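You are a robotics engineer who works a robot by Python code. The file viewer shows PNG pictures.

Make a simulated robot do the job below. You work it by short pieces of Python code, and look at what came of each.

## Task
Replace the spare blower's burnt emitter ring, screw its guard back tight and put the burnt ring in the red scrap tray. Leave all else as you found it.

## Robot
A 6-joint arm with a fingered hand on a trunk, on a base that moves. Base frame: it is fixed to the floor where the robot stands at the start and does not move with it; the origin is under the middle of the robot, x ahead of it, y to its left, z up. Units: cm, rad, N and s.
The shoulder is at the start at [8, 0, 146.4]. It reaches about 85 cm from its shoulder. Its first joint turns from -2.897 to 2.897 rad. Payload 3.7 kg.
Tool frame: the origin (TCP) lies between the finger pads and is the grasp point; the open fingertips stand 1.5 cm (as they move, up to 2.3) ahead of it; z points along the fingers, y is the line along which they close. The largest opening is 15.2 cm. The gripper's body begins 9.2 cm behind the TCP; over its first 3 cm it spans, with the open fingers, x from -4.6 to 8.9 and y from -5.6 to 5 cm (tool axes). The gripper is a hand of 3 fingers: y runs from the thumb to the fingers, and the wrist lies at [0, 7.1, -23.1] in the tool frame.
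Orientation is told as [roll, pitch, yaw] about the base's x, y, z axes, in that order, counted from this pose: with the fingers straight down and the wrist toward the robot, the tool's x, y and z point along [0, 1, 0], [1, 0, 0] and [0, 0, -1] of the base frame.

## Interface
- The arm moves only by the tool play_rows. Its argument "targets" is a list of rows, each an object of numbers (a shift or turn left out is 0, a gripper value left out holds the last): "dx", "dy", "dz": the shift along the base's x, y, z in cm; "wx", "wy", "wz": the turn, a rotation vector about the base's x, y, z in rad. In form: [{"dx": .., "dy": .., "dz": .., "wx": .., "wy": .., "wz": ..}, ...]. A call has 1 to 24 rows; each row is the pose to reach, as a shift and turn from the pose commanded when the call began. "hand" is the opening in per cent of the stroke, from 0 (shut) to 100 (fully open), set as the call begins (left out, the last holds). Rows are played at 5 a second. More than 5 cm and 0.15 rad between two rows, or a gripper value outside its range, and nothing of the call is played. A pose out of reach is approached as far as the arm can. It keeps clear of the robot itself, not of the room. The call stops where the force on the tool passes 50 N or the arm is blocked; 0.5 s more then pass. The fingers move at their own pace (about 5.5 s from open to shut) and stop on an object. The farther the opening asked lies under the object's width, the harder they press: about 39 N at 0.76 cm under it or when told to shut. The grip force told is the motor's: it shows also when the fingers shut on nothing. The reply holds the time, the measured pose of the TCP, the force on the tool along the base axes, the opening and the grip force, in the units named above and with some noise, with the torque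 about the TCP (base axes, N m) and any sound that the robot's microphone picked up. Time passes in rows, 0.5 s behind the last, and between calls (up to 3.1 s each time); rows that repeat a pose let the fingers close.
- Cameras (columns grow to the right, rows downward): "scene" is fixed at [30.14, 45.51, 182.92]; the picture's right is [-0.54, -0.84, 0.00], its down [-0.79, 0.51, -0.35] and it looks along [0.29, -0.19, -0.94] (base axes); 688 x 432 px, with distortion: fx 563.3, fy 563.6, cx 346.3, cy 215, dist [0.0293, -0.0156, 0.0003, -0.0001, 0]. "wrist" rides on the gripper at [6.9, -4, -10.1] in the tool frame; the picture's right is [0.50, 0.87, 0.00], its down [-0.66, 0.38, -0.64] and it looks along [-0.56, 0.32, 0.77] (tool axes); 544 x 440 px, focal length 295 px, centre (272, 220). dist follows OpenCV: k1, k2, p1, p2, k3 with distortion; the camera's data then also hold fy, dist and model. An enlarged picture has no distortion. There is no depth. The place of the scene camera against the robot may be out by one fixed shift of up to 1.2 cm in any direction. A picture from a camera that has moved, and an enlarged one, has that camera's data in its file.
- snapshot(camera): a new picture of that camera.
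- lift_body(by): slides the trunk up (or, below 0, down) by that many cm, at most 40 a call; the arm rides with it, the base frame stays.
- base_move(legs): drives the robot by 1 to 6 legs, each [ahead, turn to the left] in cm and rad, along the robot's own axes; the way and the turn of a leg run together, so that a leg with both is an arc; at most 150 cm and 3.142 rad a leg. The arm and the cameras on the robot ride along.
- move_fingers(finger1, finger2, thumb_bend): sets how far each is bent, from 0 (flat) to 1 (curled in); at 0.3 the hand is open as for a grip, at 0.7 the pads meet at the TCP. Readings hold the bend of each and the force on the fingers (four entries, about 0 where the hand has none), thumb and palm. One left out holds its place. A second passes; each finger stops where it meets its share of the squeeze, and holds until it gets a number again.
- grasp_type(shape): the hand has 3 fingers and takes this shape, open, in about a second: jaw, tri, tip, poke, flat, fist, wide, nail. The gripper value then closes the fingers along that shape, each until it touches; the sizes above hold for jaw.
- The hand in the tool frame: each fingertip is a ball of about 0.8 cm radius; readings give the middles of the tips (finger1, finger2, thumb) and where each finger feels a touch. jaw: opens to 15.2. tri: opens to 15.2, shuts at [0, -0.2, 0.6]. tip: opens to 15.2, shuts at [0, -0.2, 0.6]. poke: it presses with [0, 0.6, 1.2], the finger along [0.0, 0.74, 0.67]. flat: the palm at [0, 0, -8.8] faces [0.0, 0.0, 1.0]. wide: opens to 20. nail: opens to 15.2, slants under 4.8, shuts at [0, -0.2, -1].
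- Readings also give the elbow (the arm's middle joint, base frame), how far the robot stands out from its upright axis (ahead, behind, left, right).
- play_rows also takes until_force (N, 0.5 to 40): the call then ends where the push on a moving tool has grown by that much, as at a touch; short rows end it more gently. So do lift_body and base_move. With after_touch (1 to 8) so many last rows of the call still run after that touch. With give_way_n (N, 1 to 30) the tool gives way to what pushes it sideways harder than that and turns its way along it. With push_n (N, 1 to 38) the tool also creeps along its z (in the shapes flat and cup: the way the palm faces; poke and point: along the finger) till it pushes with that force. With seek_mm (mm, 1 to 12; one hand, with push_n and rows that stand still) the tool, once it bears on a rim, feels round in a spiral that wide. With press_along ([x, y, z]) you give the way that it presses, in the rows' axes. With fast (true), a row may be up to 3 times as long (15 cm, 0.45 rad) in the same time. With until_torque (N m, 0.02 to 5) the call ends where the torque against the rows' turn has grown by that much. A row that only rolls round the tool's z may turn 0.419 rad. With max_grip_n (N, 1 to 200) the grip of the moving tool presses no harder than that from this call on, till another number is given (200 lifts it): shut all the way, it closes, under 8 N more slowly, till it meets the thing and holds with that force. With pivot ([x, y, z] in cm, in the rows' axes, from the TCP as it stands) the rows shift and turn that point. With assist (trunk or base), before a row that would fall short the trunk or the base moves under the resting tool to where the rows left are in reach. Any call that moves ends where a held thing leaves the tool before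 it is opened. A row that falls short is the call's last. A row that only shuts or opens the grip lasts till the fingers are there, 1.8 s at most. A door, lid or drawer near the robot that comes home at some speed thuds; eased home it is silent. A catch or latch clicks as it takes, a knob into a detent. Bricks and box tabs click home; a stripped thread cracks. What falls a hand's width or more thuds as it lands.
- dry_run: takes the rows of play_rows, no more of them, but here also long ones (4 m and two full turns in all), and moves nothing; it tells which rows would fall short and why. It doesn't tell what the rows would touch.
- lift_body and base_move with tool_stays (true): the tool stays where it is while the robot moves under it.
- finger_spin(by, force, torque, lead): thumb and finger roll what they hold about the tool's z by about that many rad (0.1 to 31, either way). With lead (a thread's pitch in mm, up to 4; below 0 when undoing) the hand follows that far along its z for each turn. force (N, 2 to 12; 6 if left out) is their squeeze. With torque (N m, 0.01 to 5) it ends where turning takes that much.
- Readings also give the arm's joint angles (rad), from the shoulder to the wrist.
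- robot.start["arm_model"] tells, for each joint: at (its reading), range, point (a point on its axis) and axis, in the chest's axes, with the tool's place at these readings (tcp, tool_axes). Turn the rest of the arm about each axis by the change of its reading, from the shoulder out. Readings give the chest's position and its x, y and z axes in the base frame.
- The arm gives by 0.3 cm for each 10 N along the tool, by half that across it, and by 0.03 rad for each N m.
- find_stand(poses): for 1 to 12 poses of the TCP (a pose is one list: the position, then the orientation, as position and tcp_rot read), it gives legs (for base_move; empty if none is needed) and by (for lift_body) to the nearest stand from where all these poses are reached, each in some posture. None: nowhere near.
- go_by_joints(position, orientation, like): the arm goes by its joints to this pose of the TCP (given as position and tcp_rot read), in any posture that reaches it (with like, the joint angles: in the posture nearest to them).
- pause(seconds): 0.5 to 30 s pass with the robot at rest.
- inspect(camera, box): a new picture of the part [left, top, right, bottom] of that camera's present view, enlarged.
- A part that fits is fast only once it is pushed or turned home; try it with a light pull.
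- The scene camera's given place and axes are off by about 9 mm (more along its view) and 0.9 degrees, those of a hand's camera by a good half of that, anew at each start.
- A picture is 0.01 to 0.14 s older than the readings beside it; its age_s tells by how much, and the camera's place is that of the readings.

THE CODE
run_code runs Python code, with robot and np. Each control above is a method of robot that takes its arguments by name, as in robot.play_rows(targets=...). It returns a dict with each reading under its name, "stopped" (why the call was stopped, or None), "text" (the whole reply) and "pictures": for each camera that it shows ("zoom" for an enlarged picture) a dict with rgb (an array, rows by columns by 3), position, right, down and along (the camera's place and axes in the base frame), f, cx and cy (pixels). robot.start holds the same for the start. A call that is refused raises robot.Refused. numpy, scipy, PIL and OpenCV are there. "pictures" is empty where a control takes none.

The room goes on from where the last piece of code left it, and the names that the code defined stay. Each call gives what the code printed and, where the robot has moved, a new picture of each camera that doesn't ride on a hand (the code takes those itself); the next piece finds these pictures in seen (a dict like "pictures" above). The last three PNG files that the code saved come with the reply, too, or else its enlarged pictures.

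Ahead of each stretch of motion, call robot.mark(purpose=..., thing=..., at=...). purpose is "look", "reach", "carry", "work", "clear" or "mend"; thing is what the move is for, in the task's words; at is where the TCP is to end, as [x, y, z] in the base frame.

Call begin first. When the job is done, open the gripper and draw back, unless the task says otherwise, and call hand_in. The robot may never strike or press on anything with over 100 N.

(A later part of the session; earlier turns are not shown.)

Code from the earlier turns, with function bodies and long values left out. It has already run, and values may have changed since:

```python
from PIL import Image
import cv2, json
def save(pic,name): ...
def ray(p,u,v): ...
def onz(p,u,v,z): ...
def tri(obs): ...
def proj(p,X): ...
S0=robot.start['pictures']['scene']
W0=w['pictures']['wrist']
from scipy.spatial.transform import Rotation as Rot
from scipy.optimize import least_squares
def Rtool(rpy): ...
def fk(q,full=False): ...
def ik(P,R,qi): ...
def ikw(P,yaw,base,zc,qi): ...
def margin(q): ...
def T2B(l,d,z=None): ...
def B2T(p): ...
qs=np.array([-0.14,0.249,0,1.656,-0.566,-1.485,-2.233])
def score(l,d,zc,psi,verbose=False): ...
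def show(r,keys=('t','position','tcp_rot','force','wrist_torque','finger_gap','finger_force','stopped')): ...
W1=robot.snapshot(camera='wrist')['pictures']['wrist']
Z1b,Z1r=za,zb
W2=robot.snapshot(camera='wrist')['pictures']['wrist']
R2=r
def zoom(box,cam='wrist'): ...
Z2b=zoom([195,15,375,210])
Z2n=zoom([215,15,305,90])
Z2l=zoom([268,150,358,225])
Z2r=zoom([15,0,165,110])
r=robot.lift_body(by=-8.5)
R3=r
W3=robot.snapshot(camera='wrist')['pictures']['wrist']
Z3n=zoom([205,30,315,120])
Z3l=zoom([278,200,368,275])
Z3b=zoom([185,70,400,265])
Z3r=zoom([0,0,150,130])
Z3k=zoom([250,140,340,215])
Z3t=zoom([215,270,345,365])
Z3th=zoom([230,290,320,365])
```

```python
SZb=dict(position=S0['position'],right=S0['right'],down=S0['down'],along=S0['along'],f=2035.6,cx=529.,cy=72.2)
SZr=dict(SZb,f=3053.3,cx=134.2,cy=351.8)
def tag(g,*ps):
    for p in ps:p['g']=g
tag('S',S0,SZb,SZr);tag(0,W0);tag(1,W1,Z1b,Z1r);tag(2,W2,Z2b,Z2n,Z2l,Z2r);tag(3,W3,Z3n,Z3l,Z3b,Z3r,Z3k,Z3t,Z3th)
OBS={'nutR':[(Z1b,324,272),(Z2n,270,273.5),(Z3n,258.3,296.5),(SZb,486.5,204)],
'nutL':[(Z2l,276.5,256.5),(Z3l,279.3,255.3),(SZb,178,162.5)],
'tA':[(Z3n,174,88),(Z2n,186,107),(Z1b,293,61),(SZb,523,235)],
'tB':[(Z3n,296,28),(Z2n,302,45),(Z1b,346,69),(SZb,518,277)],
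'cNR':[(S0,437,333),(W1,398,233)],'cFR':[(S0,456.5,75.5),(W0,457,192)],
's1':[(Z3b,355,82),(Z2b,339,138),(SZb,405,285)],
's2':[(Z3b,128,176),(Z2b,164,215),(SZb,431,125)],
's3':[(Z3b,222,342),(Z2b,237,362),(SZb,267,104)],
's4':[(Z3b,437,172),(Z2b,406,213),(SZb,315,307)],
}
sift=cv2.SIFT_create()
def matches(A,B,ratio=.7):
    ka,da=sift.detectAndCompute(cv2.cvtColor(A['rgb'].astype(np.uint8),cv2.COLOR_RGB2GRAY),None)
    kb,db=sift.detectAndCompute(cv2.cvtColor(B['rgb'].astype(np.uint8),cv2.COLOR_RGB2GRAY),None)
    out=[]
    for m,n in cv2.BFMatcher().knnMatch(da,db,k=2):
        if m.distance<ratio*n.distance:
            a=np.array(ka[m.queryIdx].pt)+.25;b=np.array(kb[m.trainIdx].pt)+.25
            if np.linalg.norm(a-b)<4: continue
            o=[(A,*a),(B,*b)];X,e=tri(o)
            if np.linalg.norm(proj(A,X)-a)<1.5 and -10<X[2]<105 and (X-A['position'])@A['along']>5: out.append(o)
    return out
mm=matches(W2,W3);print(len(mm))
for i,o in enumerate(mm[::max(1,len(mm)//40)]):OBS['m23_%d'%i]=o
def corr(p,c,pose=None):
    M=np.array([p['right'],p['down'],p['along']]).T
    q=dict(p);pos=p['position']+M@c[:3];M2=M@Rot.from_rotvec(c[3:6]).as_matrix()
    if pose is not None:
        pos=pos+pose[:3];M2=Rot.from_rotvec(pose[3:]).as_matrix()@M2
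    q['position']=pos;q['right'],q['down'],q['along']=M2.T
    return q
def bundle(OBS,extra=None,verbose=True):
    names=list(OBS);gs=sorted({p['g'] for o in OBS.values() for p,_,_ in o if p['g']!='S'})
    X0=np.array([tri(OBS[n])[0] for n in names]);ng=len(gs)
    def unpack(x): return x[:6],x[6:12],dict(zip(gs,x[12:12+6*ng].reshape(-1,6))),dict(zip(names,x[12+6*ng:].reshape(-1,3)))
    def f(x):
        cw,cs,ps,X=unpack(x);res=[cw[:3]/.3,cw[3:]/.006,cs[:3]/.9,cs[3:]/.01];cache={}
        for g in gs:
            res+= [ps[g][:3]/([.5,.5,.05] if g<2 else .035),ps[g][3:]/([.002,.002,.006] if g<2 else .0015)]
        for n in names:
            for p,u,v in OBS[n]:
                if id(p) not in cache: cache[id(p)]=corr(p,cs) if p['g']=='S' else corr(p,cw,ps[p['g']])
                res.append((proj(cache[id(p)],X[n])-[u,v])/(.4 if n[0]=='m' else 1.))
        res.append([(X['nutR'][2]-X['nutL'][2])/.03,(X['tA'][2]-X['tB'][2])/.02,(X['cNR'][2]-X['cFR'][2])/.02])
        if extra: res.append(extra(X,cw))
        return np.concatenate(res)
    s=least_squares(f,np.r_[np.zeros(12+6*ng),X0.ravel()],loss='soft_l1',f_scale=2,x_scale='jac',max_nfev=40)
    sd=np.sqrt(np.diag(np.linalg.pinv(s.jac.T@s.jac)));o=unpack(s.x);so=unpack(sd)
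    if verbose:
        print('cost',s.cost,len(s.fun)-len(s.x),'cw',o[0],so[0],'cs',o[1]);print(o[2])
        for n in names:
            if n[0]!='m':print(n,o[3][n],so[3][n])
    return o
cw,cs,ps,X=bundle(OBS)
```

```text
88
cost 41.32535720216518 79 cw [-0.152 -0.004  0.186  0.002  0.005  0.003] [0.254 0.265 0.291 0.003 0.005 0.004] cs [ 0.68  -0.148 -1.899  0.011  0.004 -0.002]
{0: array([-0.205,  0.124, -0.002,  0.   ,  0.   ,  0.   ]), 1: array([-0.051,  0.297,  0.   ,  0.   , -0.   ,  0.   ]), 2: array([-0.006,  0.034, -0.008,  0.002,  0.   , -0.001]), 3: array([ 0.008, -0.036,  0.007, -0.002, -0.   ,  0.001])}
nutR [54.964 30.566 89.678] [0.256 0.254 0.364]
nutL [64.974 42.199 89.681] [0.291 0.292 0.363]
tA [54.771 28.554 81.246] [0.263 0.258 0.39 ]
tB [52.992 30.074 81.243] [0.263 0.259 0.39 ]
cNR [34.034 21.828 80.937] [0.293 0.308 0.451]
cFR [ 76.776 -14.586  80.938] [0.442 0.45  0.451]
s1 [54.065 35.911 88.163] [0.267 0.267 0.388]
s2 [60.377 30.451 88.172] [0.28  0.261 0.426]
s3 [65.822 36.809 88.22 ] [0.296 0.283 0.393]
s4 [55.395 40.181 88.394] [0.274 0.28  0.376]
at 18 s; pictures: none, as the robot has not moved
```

```python
BASE=np.array([30.38,69.32,-0.699]);ZC=137.85
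for y in (0.86,0.95,1.05):
  for z in (90,93,95):
    q,e=ikw([54.96,30.57,z],y,BASE,ZC,qs);print(y,z,q,round(e,2),round(margin(q),2))
def C(p):
    return corr(p,cs) if p.get('g')=='S' else corr(p,cw,ps.get(p.get('g')))
def circ(c,r,n=90):
    a=np.linspace(0,2*np.pi,n);return np.array(c)+r*np.c_[np.cos(a),np.sin(a),0*a]
def overlay(p,curves,name,sc=2,cam=None):
    im=cv2.resize(p['rgb'].astype(np.uint8),None,fx=sc,fy=sc,interpolation=cv2.INTER_CUBIC);c=cam or C(p)
    for k,cu in enumerate(curves):
        col=[(255,0,0),(0,255,0),(255,0,255),(0,255,255),(255,128,0)][k%5]
        for u in proj(c,np.atleast_2d(cu)):
            if np.all(np.abs(u)<5000):cv2.circle(im,(int(round(u[0]*sc)),int(round(u[1]*sc))),1,col,-1)
    Image.fromarray(im).save(name)
nR,nL=X['nutR'],X['nutL'];mid=(nR+nL)/2;ez=np.array([0,0,1.])
cur=[circ(nL,1.3),circ(nL-ez*1.0,1.3),circ(mid-ez*1.3,6.3,300),circ(nR,1.3),circ(nR-ez,1.3)]
overlay(Z3l,cur,'a.png');overlay(Z3b,cur,'b.png');overlay(Z1b,cur,'c.png')
```

```text
0.86 90 [ 0.187  0.23   0.     1.767 -0.705 -1.788 -1.979] 0.0 0.22
0.86 93 [ 0.187  0.26   0.     1.844 -0.723 -1.868 -2.051] 0.0 0.14
0.86 95 [ 0.187  0.285  0.     1.89  -0.739 -1.921 -2.101] 0.0 0.09
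0.95 90 [ 0.191  0.213  0.     1.792 -0.68  -1.739 -2.051] 0.0 0.27
0.95 93 [ 0.191  0.243  0.     1.869 -0.694 -1.822 -2.12 ] 0.0 0.19
0.95 95 [ 0.191  0.269  0.     1.915 -0.707 -1.877 -2.168] 0.0 0.13
1.05 90 [ 0.197  0.194  0.     1.818 -0.646 -1.686 -2.132] 0.0 0.32
1.05 93 [ 0.197  0.226  0.     1.895 -0.656 -1.772 -2.199] 0.0 0.24
1.05 95 [ 0.197  0.251  0.     1.942 -0.667 -1.829 -2.244] 0.0 0.18
at 18 s; pictures: a.png, b.png, c.png
```

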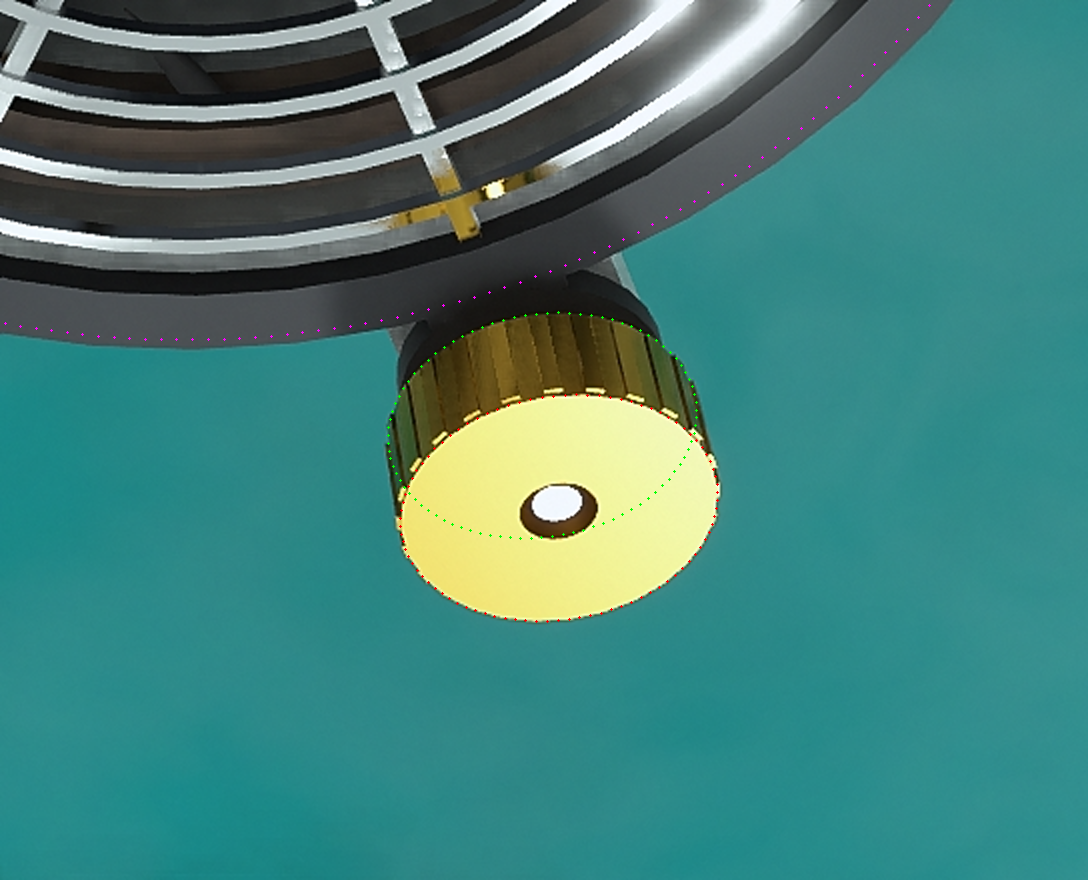

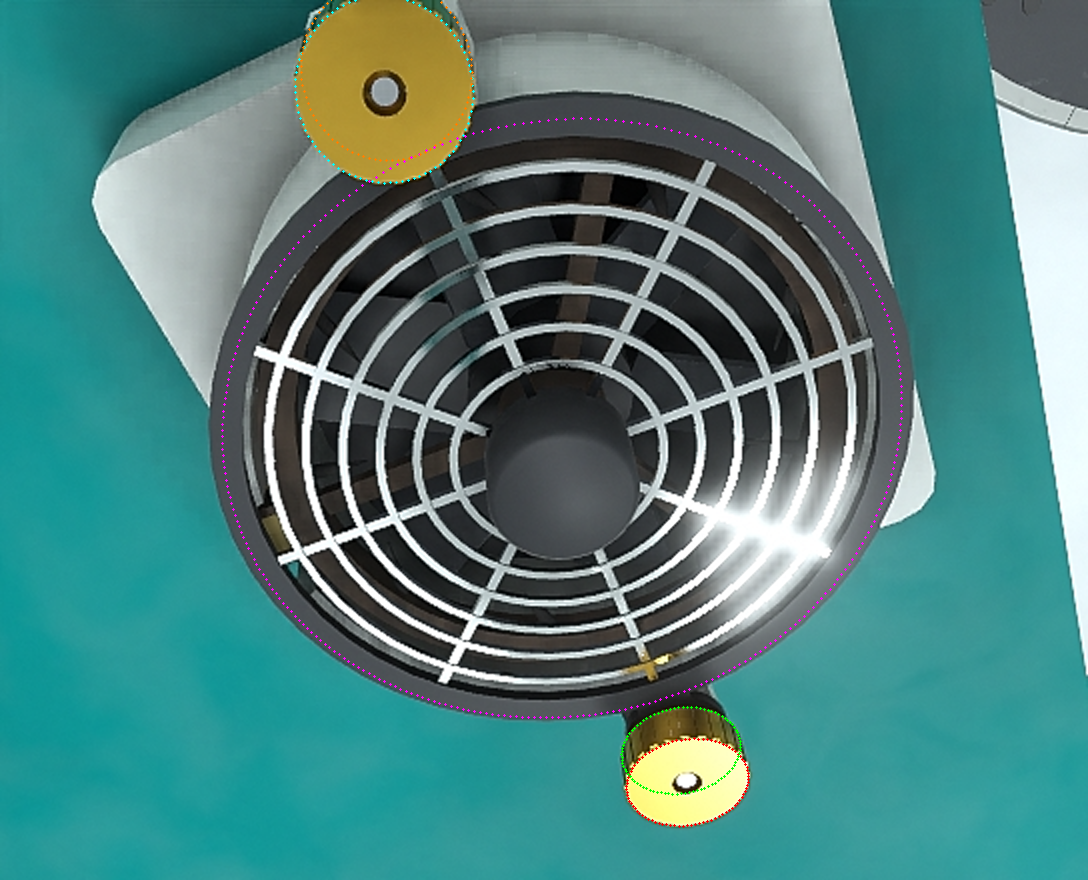

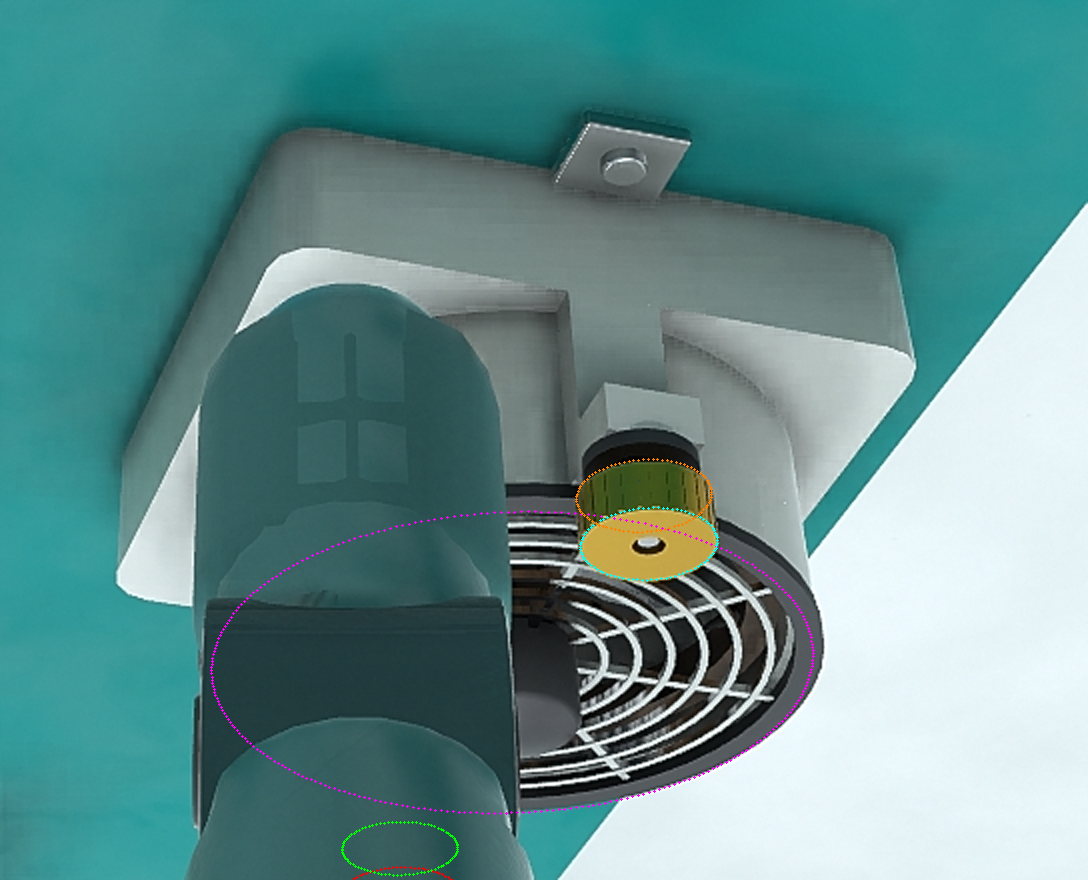

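```python
LAST=R3;CMD=dict(p=np.array(R3['position'],float),R=Rtool(R3['tcp_rot']))
def sync(r=None):
    r=r or LAST;CMD['p']=np.array(r['position'],float);CMD['R']=Rtool(r['tcp_rot'])
def mkrow(p,R):
    d=np.array(p)-CMD['p'];w=Rot.from_matrix(R@CMD['R'].T).as_rotvec()
    return dict(dx=float(d[0]),dy=float(d[1]),dz=float(d[2]),wx=float(w[0]),wy=float(w[1]),wz=float(w[2]))
def path(wps,yaw=None,n=None,Rend=None,yspan=(0,1),rad=3.):
    P=[CMD['p']]+[np.array(w,float) for w in wps];pts=[P[0]]
    for i in range(1,len(P)-1):
        a,b,c=P[i-1],P[i],P[i+1];la,lc=np.linalg.norm(b-a),np.linalg.norm(c-b)
        s=b+(a-b)/la*min(rad,la/2);e=b+(c-b)/lc*min(rad,lc/2)
        for t in np.linspace(0,1,12):pts.append((1-t)**2*s+2*t*(1-t)*b+t*t*e)
    pts.append(P[-1]);pts=np.array(pts);L=np.r_[0,np.cumsum(np.linalg.norm(np.diff(pts,axis=0),axis=1)+1e-9)]
    R1=Rend if Rend is not None else (CMD['R'] if yaw is None else Rtool([0,0,yaw]));w=Rot.from_matrix(R1@CMD['R'].T).as_rotvec()
    if n is None:n=int(np.clip(np.ceil(max(L[-1]/2.0,np.linalg.norm(w)/.08/(yspan[1]-yspan[0])))+2,3,24))
    out=[]
    for k in range(1,n+1):
        s=(1-np.cos(np.pi*k/n))/2;p=np.array([np.interp(s*L[-1],L,pts[:,j]) for j in range(3)])
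        sy=np.clip((s-yspan[0])/(yspan[1]-yspan[0]),0,1)
        out.append((p,Rot.from_rotvec(w*sy).as_matrix()@CMD['R']))
    return out
def brief(r):
    skip=('elbow','trunk travel','robot x','stands out','chest axes','shape')
    print(' | '.join(l for l in r['text'].split('\n') if not l.startswith(skip)),'| STOP:',r['stopped'])
def play(poses,**kw):
    global LAST
    r=robot.play_rows(targets=[mkrow(*x) for x in poses],**kw);LAST=r
    if r['stopped'] or 'push_n' in kw or 'give_way_n' in kw: sync(r)
    else: CMD['p'],CMD['R']=poses[-1][0].copy(),poses[-1][1].copy()
    brief(r);return r
def dry(poses): print(robot.dry_run(targets=[mkrow(*x) for x in poses])['text'])
def hold(n): return [(CMD['p'].copy(),CMD['R'].copy())]*n
def snap(g=None):
    p=robot.snapshot(camera='wrist')['pictures']['wrist'];p['g']=g;return p
pp=path([[54.96,30.57,93.2]],yaw=0.92,n=18);dry(pp)
robot.mark(purpose='reach',thing='right guard nut',at=[54.96,30.57,89.8])
R4=play(pp,hand=29)
W4=snap(4);save(W4,'w.png')
```

```text
every row is in reach
fingertips at the last pose, as now bent (base frame): [[51.7, 38.3, 92.6], [63.3, 29.5, 92.6], [49.9, 23.8, 92.6]]
t: 21.7 | position: [54.95, 30.56, 93.16] | tcp_rot: [0.0, 0.0, 0.924] | force: [-0.1, 0.0, 0.2] | wrist_torque: [0.01, 0.01, 0.03] | finger_gap: 4.21 | finger_force: 0.0 | bend: [0.59, 0.59, 0.59] | finger forces: [0.1, 0.0, 0.1, 0.0, 0.1, 0.1] | fingertips: [[2.63, 1.49, 0.62], [-2.53, 1.45, 0.64], [0.15, -3.11, 0.61]] | joint angles: [0.19, 0.25, 0.0, 1.864, -0.705, -1.84, -2.105] | joints allow a turn about the tool's z of: [0.175, -0.873] | chest position: [30.45, 69.32, 137.85] | STOP: None
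at 22 s; pictures: scene, w.png
```

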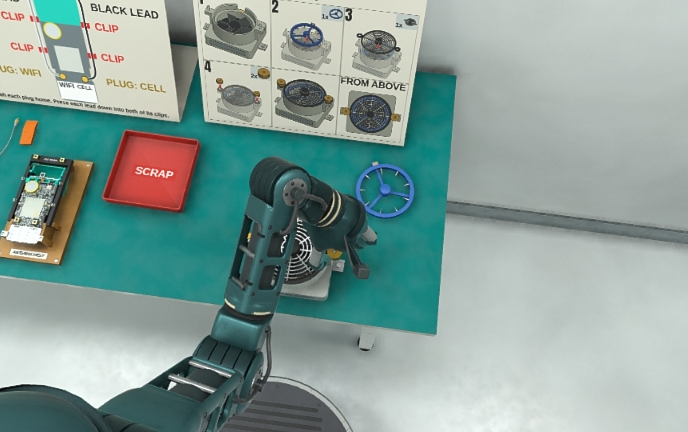

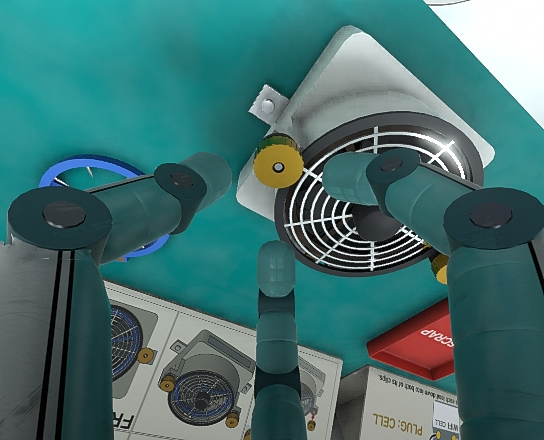

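```python
def tips(r): return np.array(r['position'])+np.array(r['fingertips'])@Rtool(r['tcp_rot']).T
def sph(cam,c,rad=.8,n=60):
    d=c-cam['position'];L=np.linalg.norm(d);d/=L;a=np.cross(d,[0,0,1.]);a/=np.linalg.norm(a);b=np.cross(d,a);t=np.linspace(0,2*np.pi,n)
    return c+rad/np.sqrt(1-(rad/L)**2)*(np.outer(np.cos(t),a)+np.outer(np.sin(t),b))
Z4f=zoom([175,125,385,295]);Z4n=zoom([215,75,345,195]);Z4b=zoom([270,100,500,290]);tag(4,Z4f,Z4n,Z4b)
overlay(Z4f,[sph(C(Z4f),t) for t in tips(R4)]+[circ(nR,1.3)],'a.png');save(Z4n,'b.png');save(Z4b,'c.png')
```

```text
at 22 s; pictures: a.png, b.png, c.png
```

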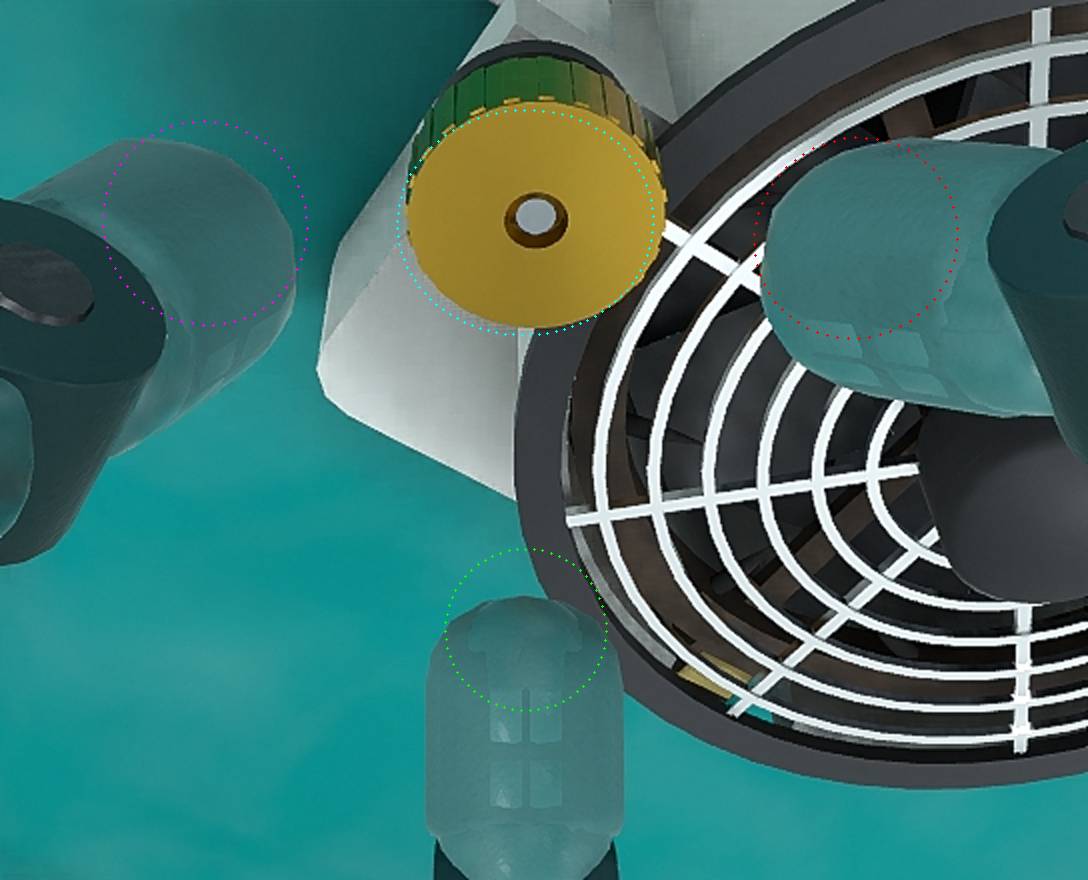

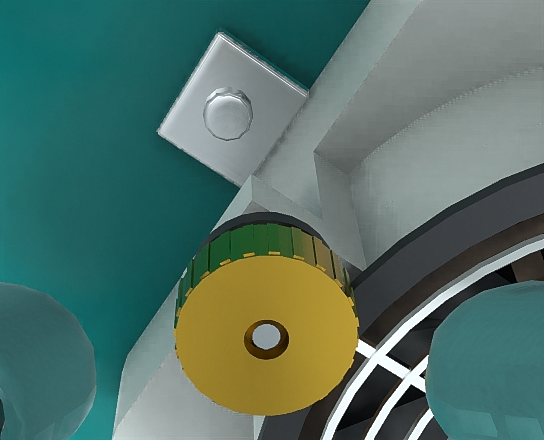

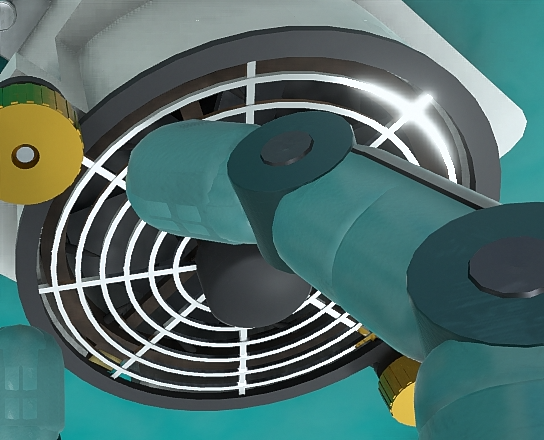

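```python
OBS['nutR'].append((Z4n,266.3,339.3));OBS['tA'].append((Z4n,157,133));OBS['tB'].append((Z4n,218.5,32))
OBS['s1'].append((Z4b,251,63));OBS['s2'].append((Z4b,39,291));OBS['s3'].append((Z4b,242,395))
cw,cs,ps,X=bundle(OBS);nR,nL=X['nutR'],X['nutL']
overlay(W3,[sph(C(W3),t) for t in tips(R3)],'a.png');overlay(Z4f,[sph(C(Z4f),t) for t in tips(R4)]+[circ(nR,1.3)],'b.png')
```

```text
cost 42.46787231080796 91 cw [-0.117  0.116  0.32   0.003  0.006  0.004] [0.137 0.226 0.267 0.003 0.004 0.004] cs [ 0.489 -0.142 -2.036  0.011  0.004 -0.002]
{0: array([-0.237,  0.249, -0.003,  0.   ,  0.   ,  0.001]), 1: array([ 0.021,  0.228, -0.001,  0.   , -0.   , -0.   ]), 2: array([-0.005,  0.034, -0.004,  0.002,  0.   , -0.001]), 3: array([ 0.004, -0.029,  0.003, -0.002,  0.   ,  0.001]), 4: array([ 0.003, -0.006,  0.001,  0.   , -0.   ,  0.   ])}
nutR [55.094 30.704 89.602] [0.114 0.116 0.353]
nutL [65.126 42.357 89.605] [0.138 0.136 0.353]
tA [54.887 28.695 81.164] [0.125 0.121 0.371]
tB [53.111 30.213 81.163] [0.123 0.118 0.371]
cNR [34.119 21.973 80.878] [0.194 0.224 0.441]
cFR [ 76.929 -14.566  80.878] [0.375 0.388 0.442]
s1 [54.19  36.07  88.088] [0.121 0.113 0.363]
s2 [60.536 30.58  88.03 ] [0.132 0.124 0.361]
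s3 [65.983 36.96  88.116] [0.146 0.137 0.358]
s4 [55.528 40.342 88.313] [0.128 0.126 0.37 ]
at 22 s; pictures: a.png, b.png
```

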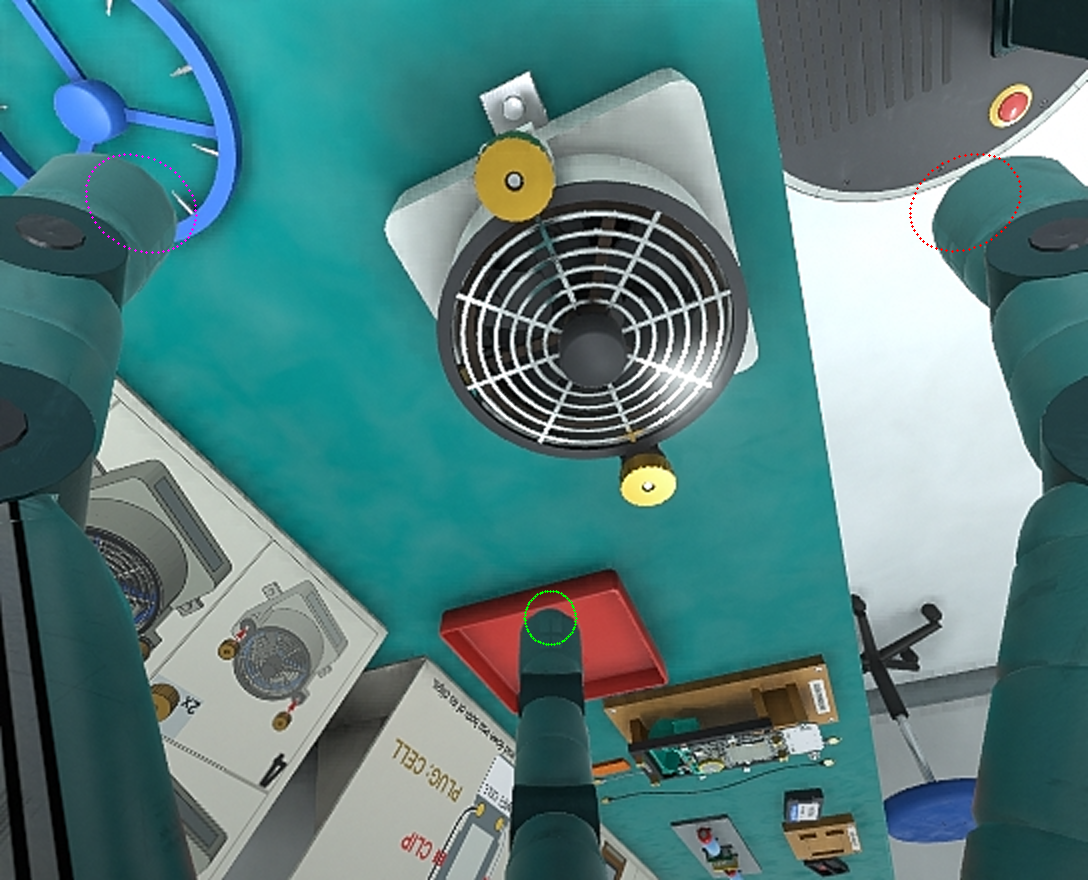

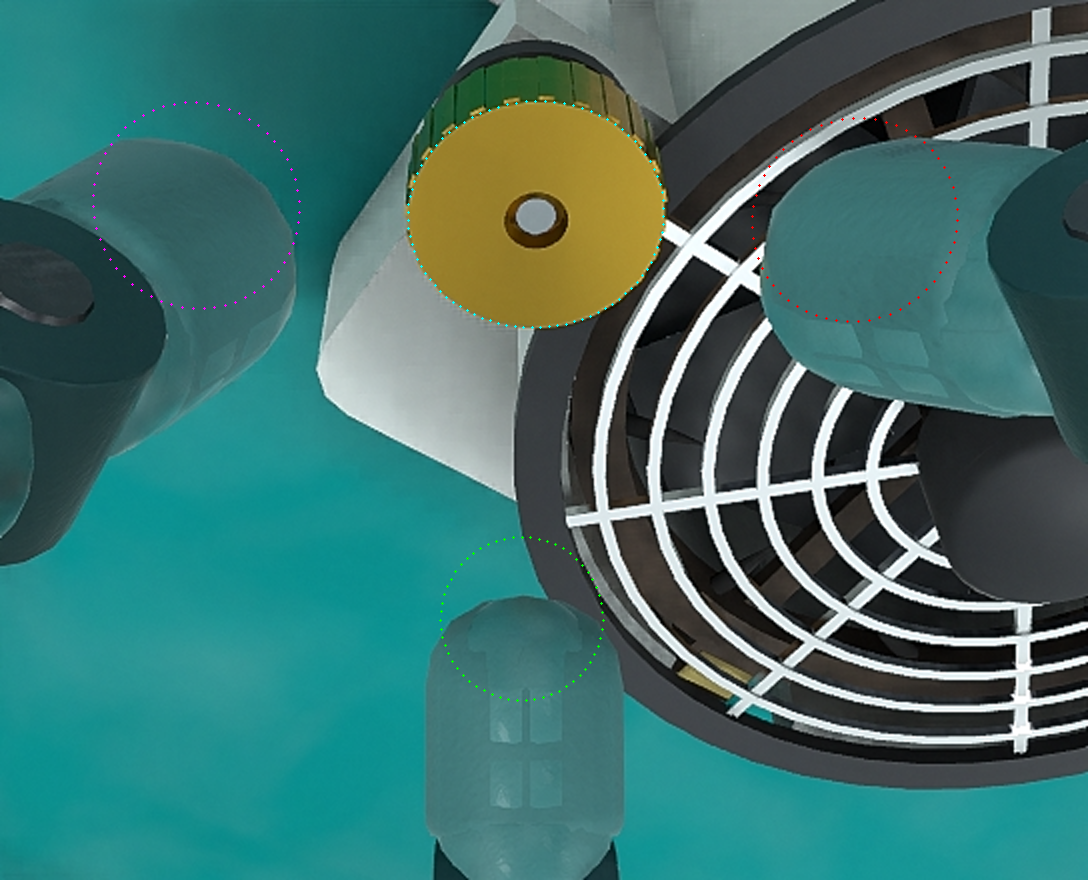

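```python
def Cz(p,dz):
    c=C(p);c['position']=c['position']+[0,0,dz];return c
for dz,nm in ((-.75,'a'),):
    overlay(W3,[sph(Cz(W3,dz),t) for t in tips(R3)],'a.png',cam=Cz(W3,dz));overlay(Z4f,[sph(Cz(Z4f,dz),t) for t in tips(R4)],'b.png',cam=Cz(Z4f,dz))
```

```text
at 22 s; pictures: a.png, b.png
```

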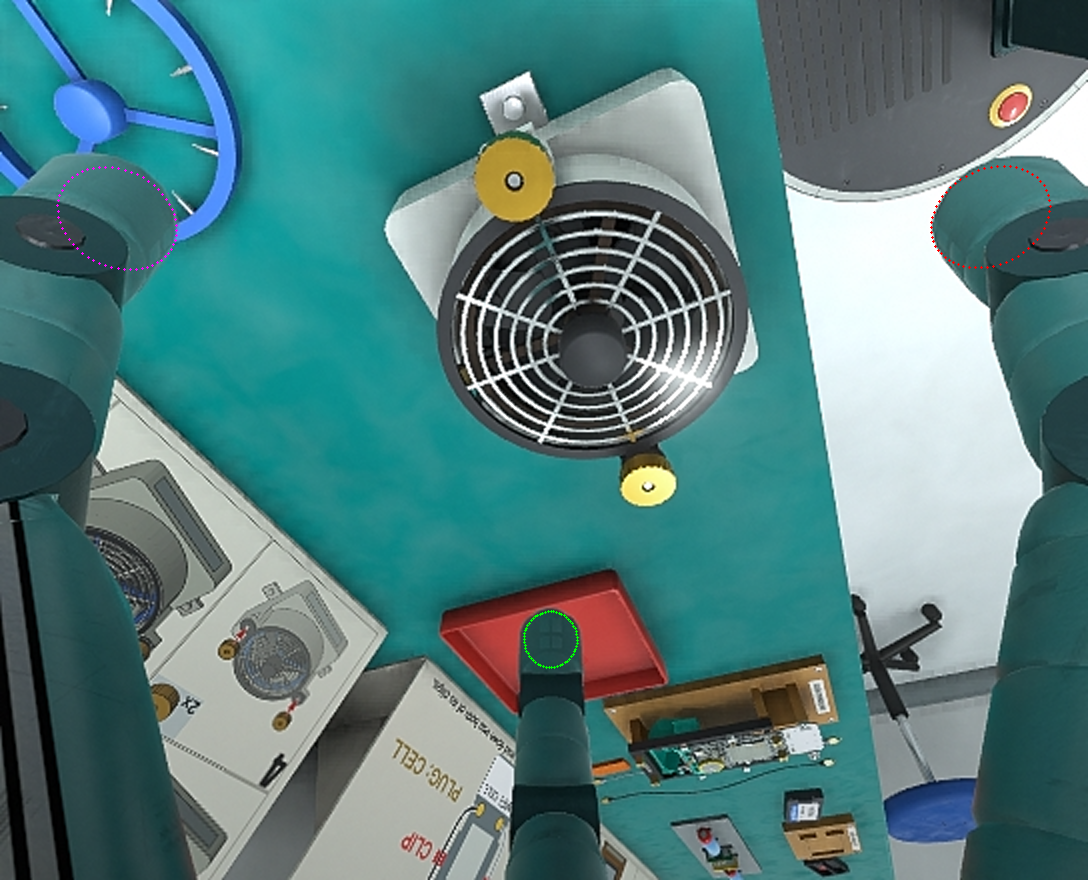

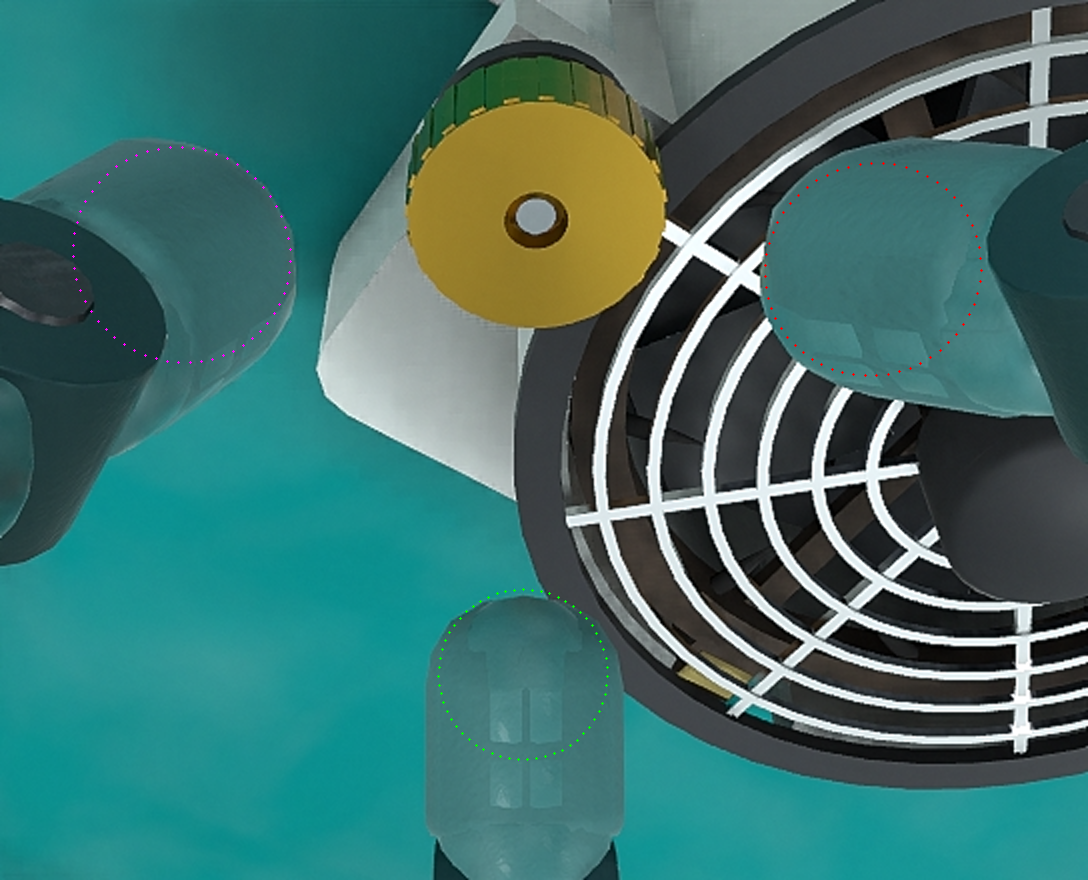

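```python
camz=lambda c: c[1]*0.643-c[2]*0.766
CZ=camz(cw)-0.75
def extra(X,c): return [(camz(c)-CZ)/.02]
cw,cs,ps,X=bundle(OBS,extra);nR,nL=X['nutR'],X['nutL']
def tcp_for(pt,yaw,off=(0.03,-0.1,0.62)): return np.array(pt)-Rtool([0,0,yaw])@np.array(off)
print(tcp_for(nR-ez*.5,0.92))
```

```text
cost 44.62854138151724 92 cw [-0.121 -0.344  0.91   0.003  0.006  0.004] [0.137 0.092 0.078 0.003 0.004 0.004] cs [ 0.479  0.027 -1.37   0.01   0.004 -0.002]
{0: array([-0.222,  0.264, -0.003,  0.   ,  0.   ,  0.001]), 1: array([ 0.024,  0.206, -0.   ,  0.   , -0.   , -0.   ]), 2: array([-0.004,  0.033, -0.003,  0.002,  0.   , -0.001]), 3: array([ 0.004, -0.033,  0.003, -0.002,  0.   ,  0.001]), 4: array([ 0.002, -0.002,  0.   ,  0.   , -0.   ,  0.   ])}
nutR [55.119 30.702 88.845] [0.117 0.116 0.115]
nutL [65.152 42.357 88.847] [0.14  0.136 0.116]
tA [54.91  28.691 80.404] [0.127 0.121 0.159]
tB [53.134 30.209 80.403] [0.125 0.118 0.159]
cNR [34.135 21.963 80.122] [0.195 0.223 0.291]
cFR [ 76.952 -14.573  80.122] [0.375 0.387 0.291]
s1 [54.213 36.069 87.333] [0.124 0.113 0.146]
s2 [60.562 30.578 87.273] [0.134 0.124 0.14 ]
s3 [66.012 36.96  87.356] [0.147 0.136 0.129]
s4 [55.552 40.342 87.555] [0.131 0.126 0.16 ]
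[55.203 30.763 88.965]
at 22 s; pictures: none, as the robot has not moved
```

```python
robot.mark(purpose='reach',thing='right guard nut',at=[55.2,30.76,88.97])
R5=play(path([[55.2,30.76,88.97]],n=8),until_force=4)
W5=snap(5);Z5f=zoom([175,125,385,295]);tag(5,Z5f)
overlay(Z5f,[sph(C(Z5f),t) for t in tips(R5)]+[circ(nR,1.3)],'a.png');save(W5,'w.png')
```

```text
t: 24.1 | position: [55.14, 30.7, 88.96] | tcp_rot: [0.003, -0.001, 0.926] | force: [0.5, -0.1, -0.2] | wrist_torque: [0.03, -0.01, -0.02] | finger_gap: 4.21 | finger_force: 0.1 | bend: [0.59, 0.59, 0.59] | finger forces: [0.0, 0.0, 0.1, 0.0, 0.0, 0.0] | fingertips: [[2.63, 1.49, 0.62], [-2.53, 1.45, 0.64], [0.15, -3.11, 0.61]] | joint angles: [0.182, 0.208, 0.0, 1.756, -0.686, -1.728, -2.002] | joints allow a turn about the tool's z of: [0.524, -1.047] | chest position: [30.45, 69.32, 137.85] | STOP: None
at 24 s; pictures: scene, a.png, w.png
```

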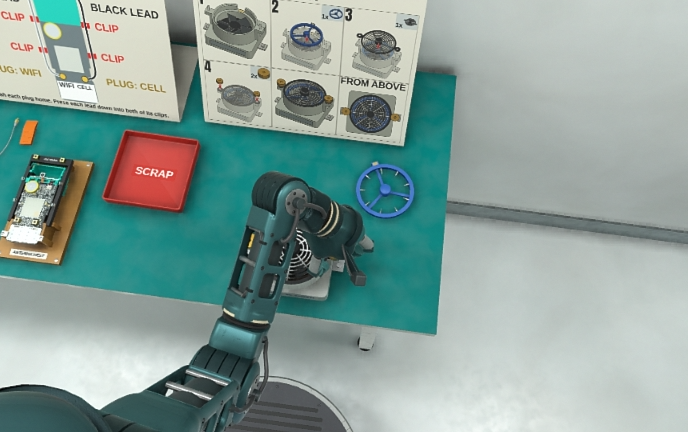

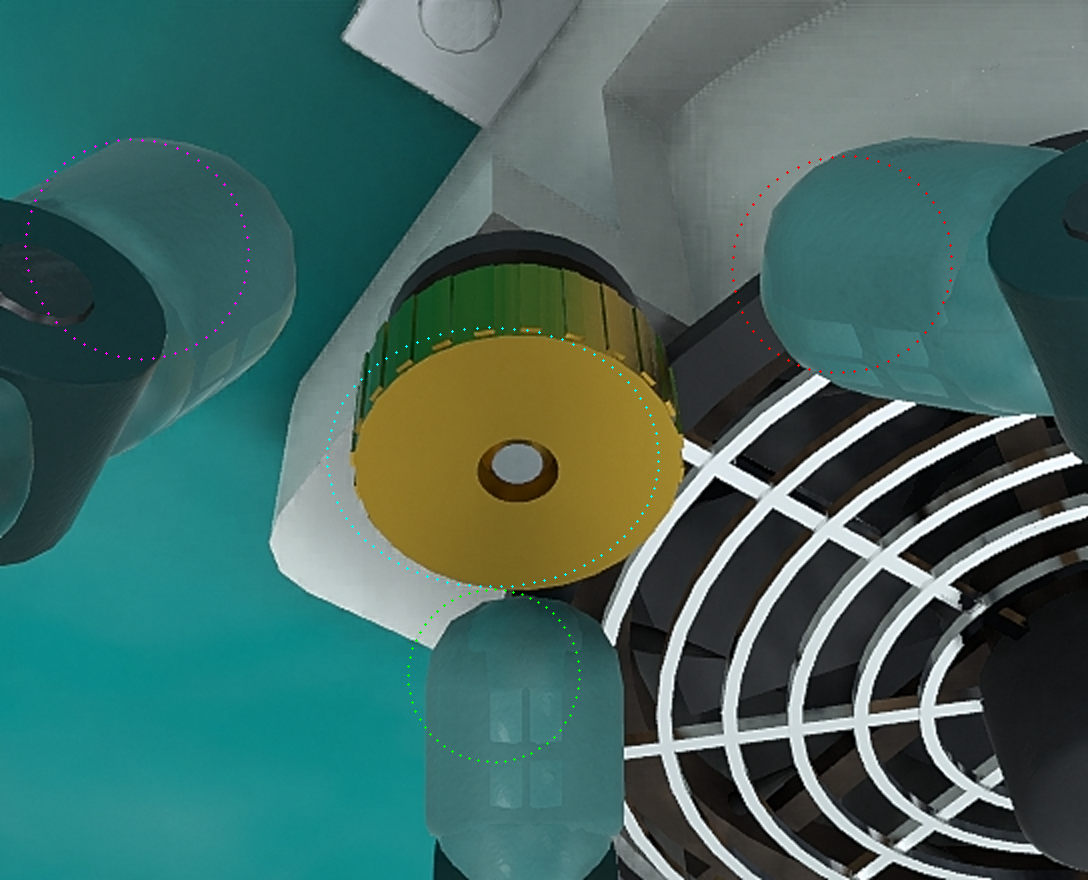

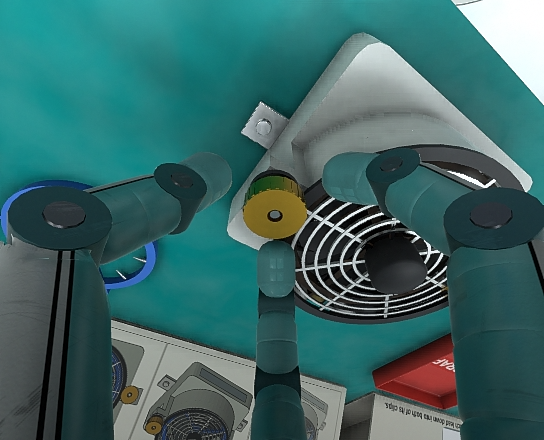

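```python
for r,pp_ in ((robot.start,[W0]),(R2,[W2,Z2n]),(R3,[W3,Z3n]),(R4,[W4,Z4f,Z4n]),(R5,[W5,Z5f])):
    Rt=Rtool(r['tcp_rot'])
    for p in pp_: print(Rt.T@(p['position']-r['position']),Rt.T@p['right'],Rt.T@p['down'],Rt.T@p['along'])
    Rc=np.array(r['chest axes']).T;P,R=fk(np.array(r['joint angles']));print('   fk',Rc@P+r['chest position']-np.array(r['position']))
```

```text
[  6.918  -3.806 -10.23 ] [0.499 0.866 0.001] [-0.663  0.382 -0.644] [-0.558  0.321  0.765]
   fk [-0.001 -0.038  0.052]
[  6.753  -4.264 -10.158] [ 0.503  0.864 -0.001] [-0.662  0.385 -0.642] [-0.555  0.324  0.766]
[  6.753  -4.264 -10.158] [ 0.503  0.864 -0.001] [-0.662  0.385 -0.642] [-0.555  0.324  0.766]
   fk [-0.061 -0.049 -0.098]
[  6.824  -4.119 -10.268] [ 0.502  0.865 -0.002] [-0.663  0.383 -0.643] [-0.555  0.323  0.766]
[  6.824  -4.119 -10.268] [ 0.502  0.865 -0.002] [-0.663  0.383 -0.643] [-0.555  0.323  0.766]
   fk [ 0.017  0.014 -0.01 ]
[  6.816  -4.132 -10.31 ] [ 0.5    0.866 -0.001] [-0.664  0.384 -0.641] [-0.555  0.321  0.767]
[  6.816  -4.132 -10.31 ] [ 0.5    0.866 -0.001] [-0.664  0.384 -0.641] [-0.555  0.321  0.767]
[  6.816  -4.132 -10.31 ] [ 0.5    0.866 -0.001] [-0.664  0.384 -0.641] [-0.555  0.321  0.767]
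   fk [ 0.025  0.028 -0.046]
[  6.904  -3.795 -10.133] [0.499 0.867 0.003] [-0.662  0.383 -0.644] [-0.559  0.319  0.765]
[  6.904  -3.795 -10.133] [0.499 0.867 0.003] [-0.662  0.383 -0.644] [-0.559  0.319  0.765]
   fk [ 0.035  0.104 -0.05 ]
at 24 s; pictures: none, as the robot has not moved
```

```python
a_=np.radians(40);c30,s30=np.cos(np.pi/6),.5
MC=np.array([[s30,c30,0],[-c30*np.cos(a_),s30*np.cos(a_),-np.sin(a_)],[-c30*np.sin(a_),s30*np.sin(a_),np.cos(a_)]]).T;TC=np.array([6.93,-4,-10.1])
RD={0:robot.start,1:dict(position=[43.39,-11.61,108.54],tcp_rot=[0.005,0.002,2.202]),2:R2,3:R3,4:R4,5:R5}
def tag(g,*pp):
    for p in pp:
        p['g']=g;r=RD[g];Rt=Rtool(r['tcp_rot']);p['position']=np.array(r['position'])+Rt@TC;p['right'],p['down'],p['along']=(Rt@MC).T
for p in [W0,W1,Z1b,Z1r,W2,Z2b,Z2n,Z2l,Z2r,W3,Z3n,Z3l,Z3b,Z3r,Z3k,Z3t,Z3th,W4,Z4f,Z4n,Z4b,W5,Z5f]: tag(p['g'],p)
def toolcam(p,c): return corr(dict(p,position=TC,right=MC[:,0],down=MC[:,1],along=MC[:,2]),c)
OBS['nutR'].append((Z5f,259,235.3));OBS['tA'].append((Z5f,170.5,19.5));OBS['s3'].append((Z4f,510,376));OBS['s2'].append((Z4f,283,261))
def extra(X,c):
    a=(proj(toolcam(Z4f,c),np.array(R4['fingertips']))-[[437,134],[262.5,339],[92,127]])/3
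    b=(proj(toolcam(W3,c),np.array(R3['fingertips']))-[[494.5,109],[275.5,319],[59.5,109.5]])/1.5
    return np.r_[a.ravel(),b.ravel()]
cw,cs,ps,X=bundle(OBS,extra);nR,nL=X['nutR'],X['nutL']
def intool(P,r=None):
    r=r or LAST;return (np.array(P)-r['position'])@Rtool(r['tcp_rot'])
print(toolcam(W3,cw)['position'],intool(nR,R5))
overlay(Z5f,[sph(C(Z5f),t) for t in tips(R5)]+[circ(nR,1.3)],'a.png')
```

```text
cost 45.59085535940463 111 cw [-0.25  -0.242  0.785  0.002  0.003  0.001] [0.047 0.035 0.042 0.002 0.003 0.003] cs [ 0.416  0.117 -1.597  0.011  0.005 -0.001]
{0: array([ 0.07 ,  0.105,  0.   ,  0.   , -0.   ,  0.   ]), 1: array([-0.064,  0.193,  0.006,  0.001, -0.   ,  0.   ]), 2: array([ 0.006, -0.006, -0.024,  0.   ,  0.   ,  0.   ]), 3: array([-0.013, -0.007,  0.021, -0.001,  0.   , -0.   ]), 4: array([ 0.007, -0.016,  0.012,  0.   , -0.   , -0.001]), 5: array([ 0.001,  0.03 , -0.014,  0.   , -0.   ,  0.001])}
nutR [55.139 30.659 88.813] [0.051 0.034 0.086]
nutL [65.225 42.32  88.81 ] [0.091 0.069 0.088]
tA [54.944 28.609 80.355] [0.063 0.047 0.128]
tB [53.168 30.135 80.354] [0.058 0.046 0.128]
cNR [34.145 21.899 79.973] [0.143 0.19  0.284]
cFR [ 77.003 -14.831  79.973] [0.326 0.352 0.285]
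s1 [54.249 36.038 87.255] [0.063 0.052 0.134]
s2 [60.611 30.514 87.232] [0.083 0.044 0.113]
s3 [66.112 36.925 87.258] [0.102 0.062 0.107]
s4 [55.598 40.318 87.494] [0.072 0.071 0.151]
[ 6.529 -4.057 -9.343] [-0.024 -0.034  0.147]
at 24 s; pictures: a.png
```

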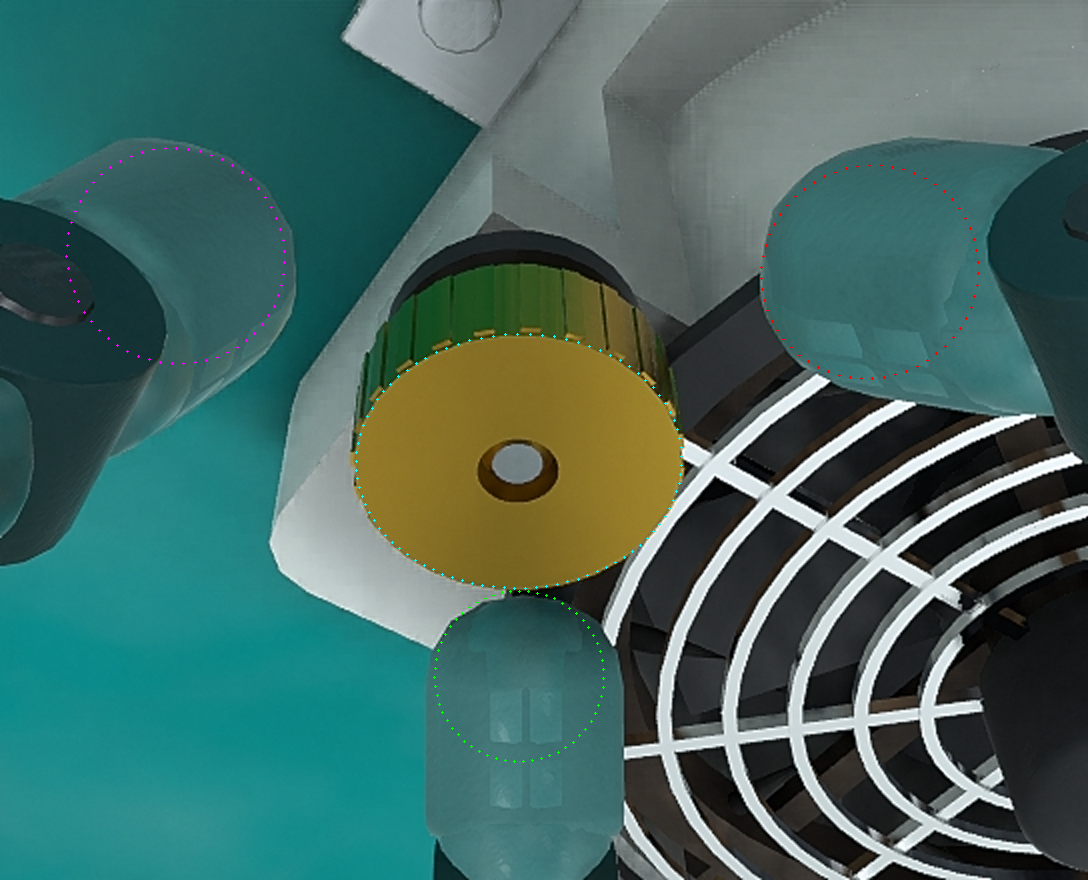

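```python
robot.mark(purpose='work',thing='right guard nut',at=[55.15,30.7,89.9])
r=robot.finger_spin(by=-6.3,force=8,lead=-1.0);LAST=r;brief(r)
GN=[5]
def view(*boxes,r=None):
    GN[0]+=1;g=GN[0];RD[g]=r or LAST
    out=[snap() if b is None else zoom(b) for b in boxes];tag(g,*out);return out
FB=[175,125,385,295]
Z,=view(FB);overlay(Z,[sph(C(Z),t) for t in tips(r)]+[circ(nR,1.3)],'a.png')
```

```text
t: 83.3 | position: [55.04, 30.53, 88.98] | tcp_rot: [0.004, -0.008, 1.469] | force: [0.3, 0.2, -0.8] | mean force: [0.15, -0.11, -0.37] | wrist_torque: [-0.01, 0.0, -0.04] | finger_gap: 2.75 | finger_force: 0.1 | bend: [0.63, 0.63, 0.63] | finger forces: [0.1, 0.0, 0.0, 0.0, 0.0, 0.0] | fingertips: [[1.92, 1.12, 0.6], [-1.83, 1.07, 0.54], [-0.03, -2.26, 0.56]] | joint angles: [0.243, 0.124, 0.0, 1.876, -0.447, -1.463, -2.485] | chest position: [30.45, 69.32, 137.85] | fingers rolled: -6.301 | strokes: 8 | STOP: None
at 83 s; pictures: scene, a.png
```

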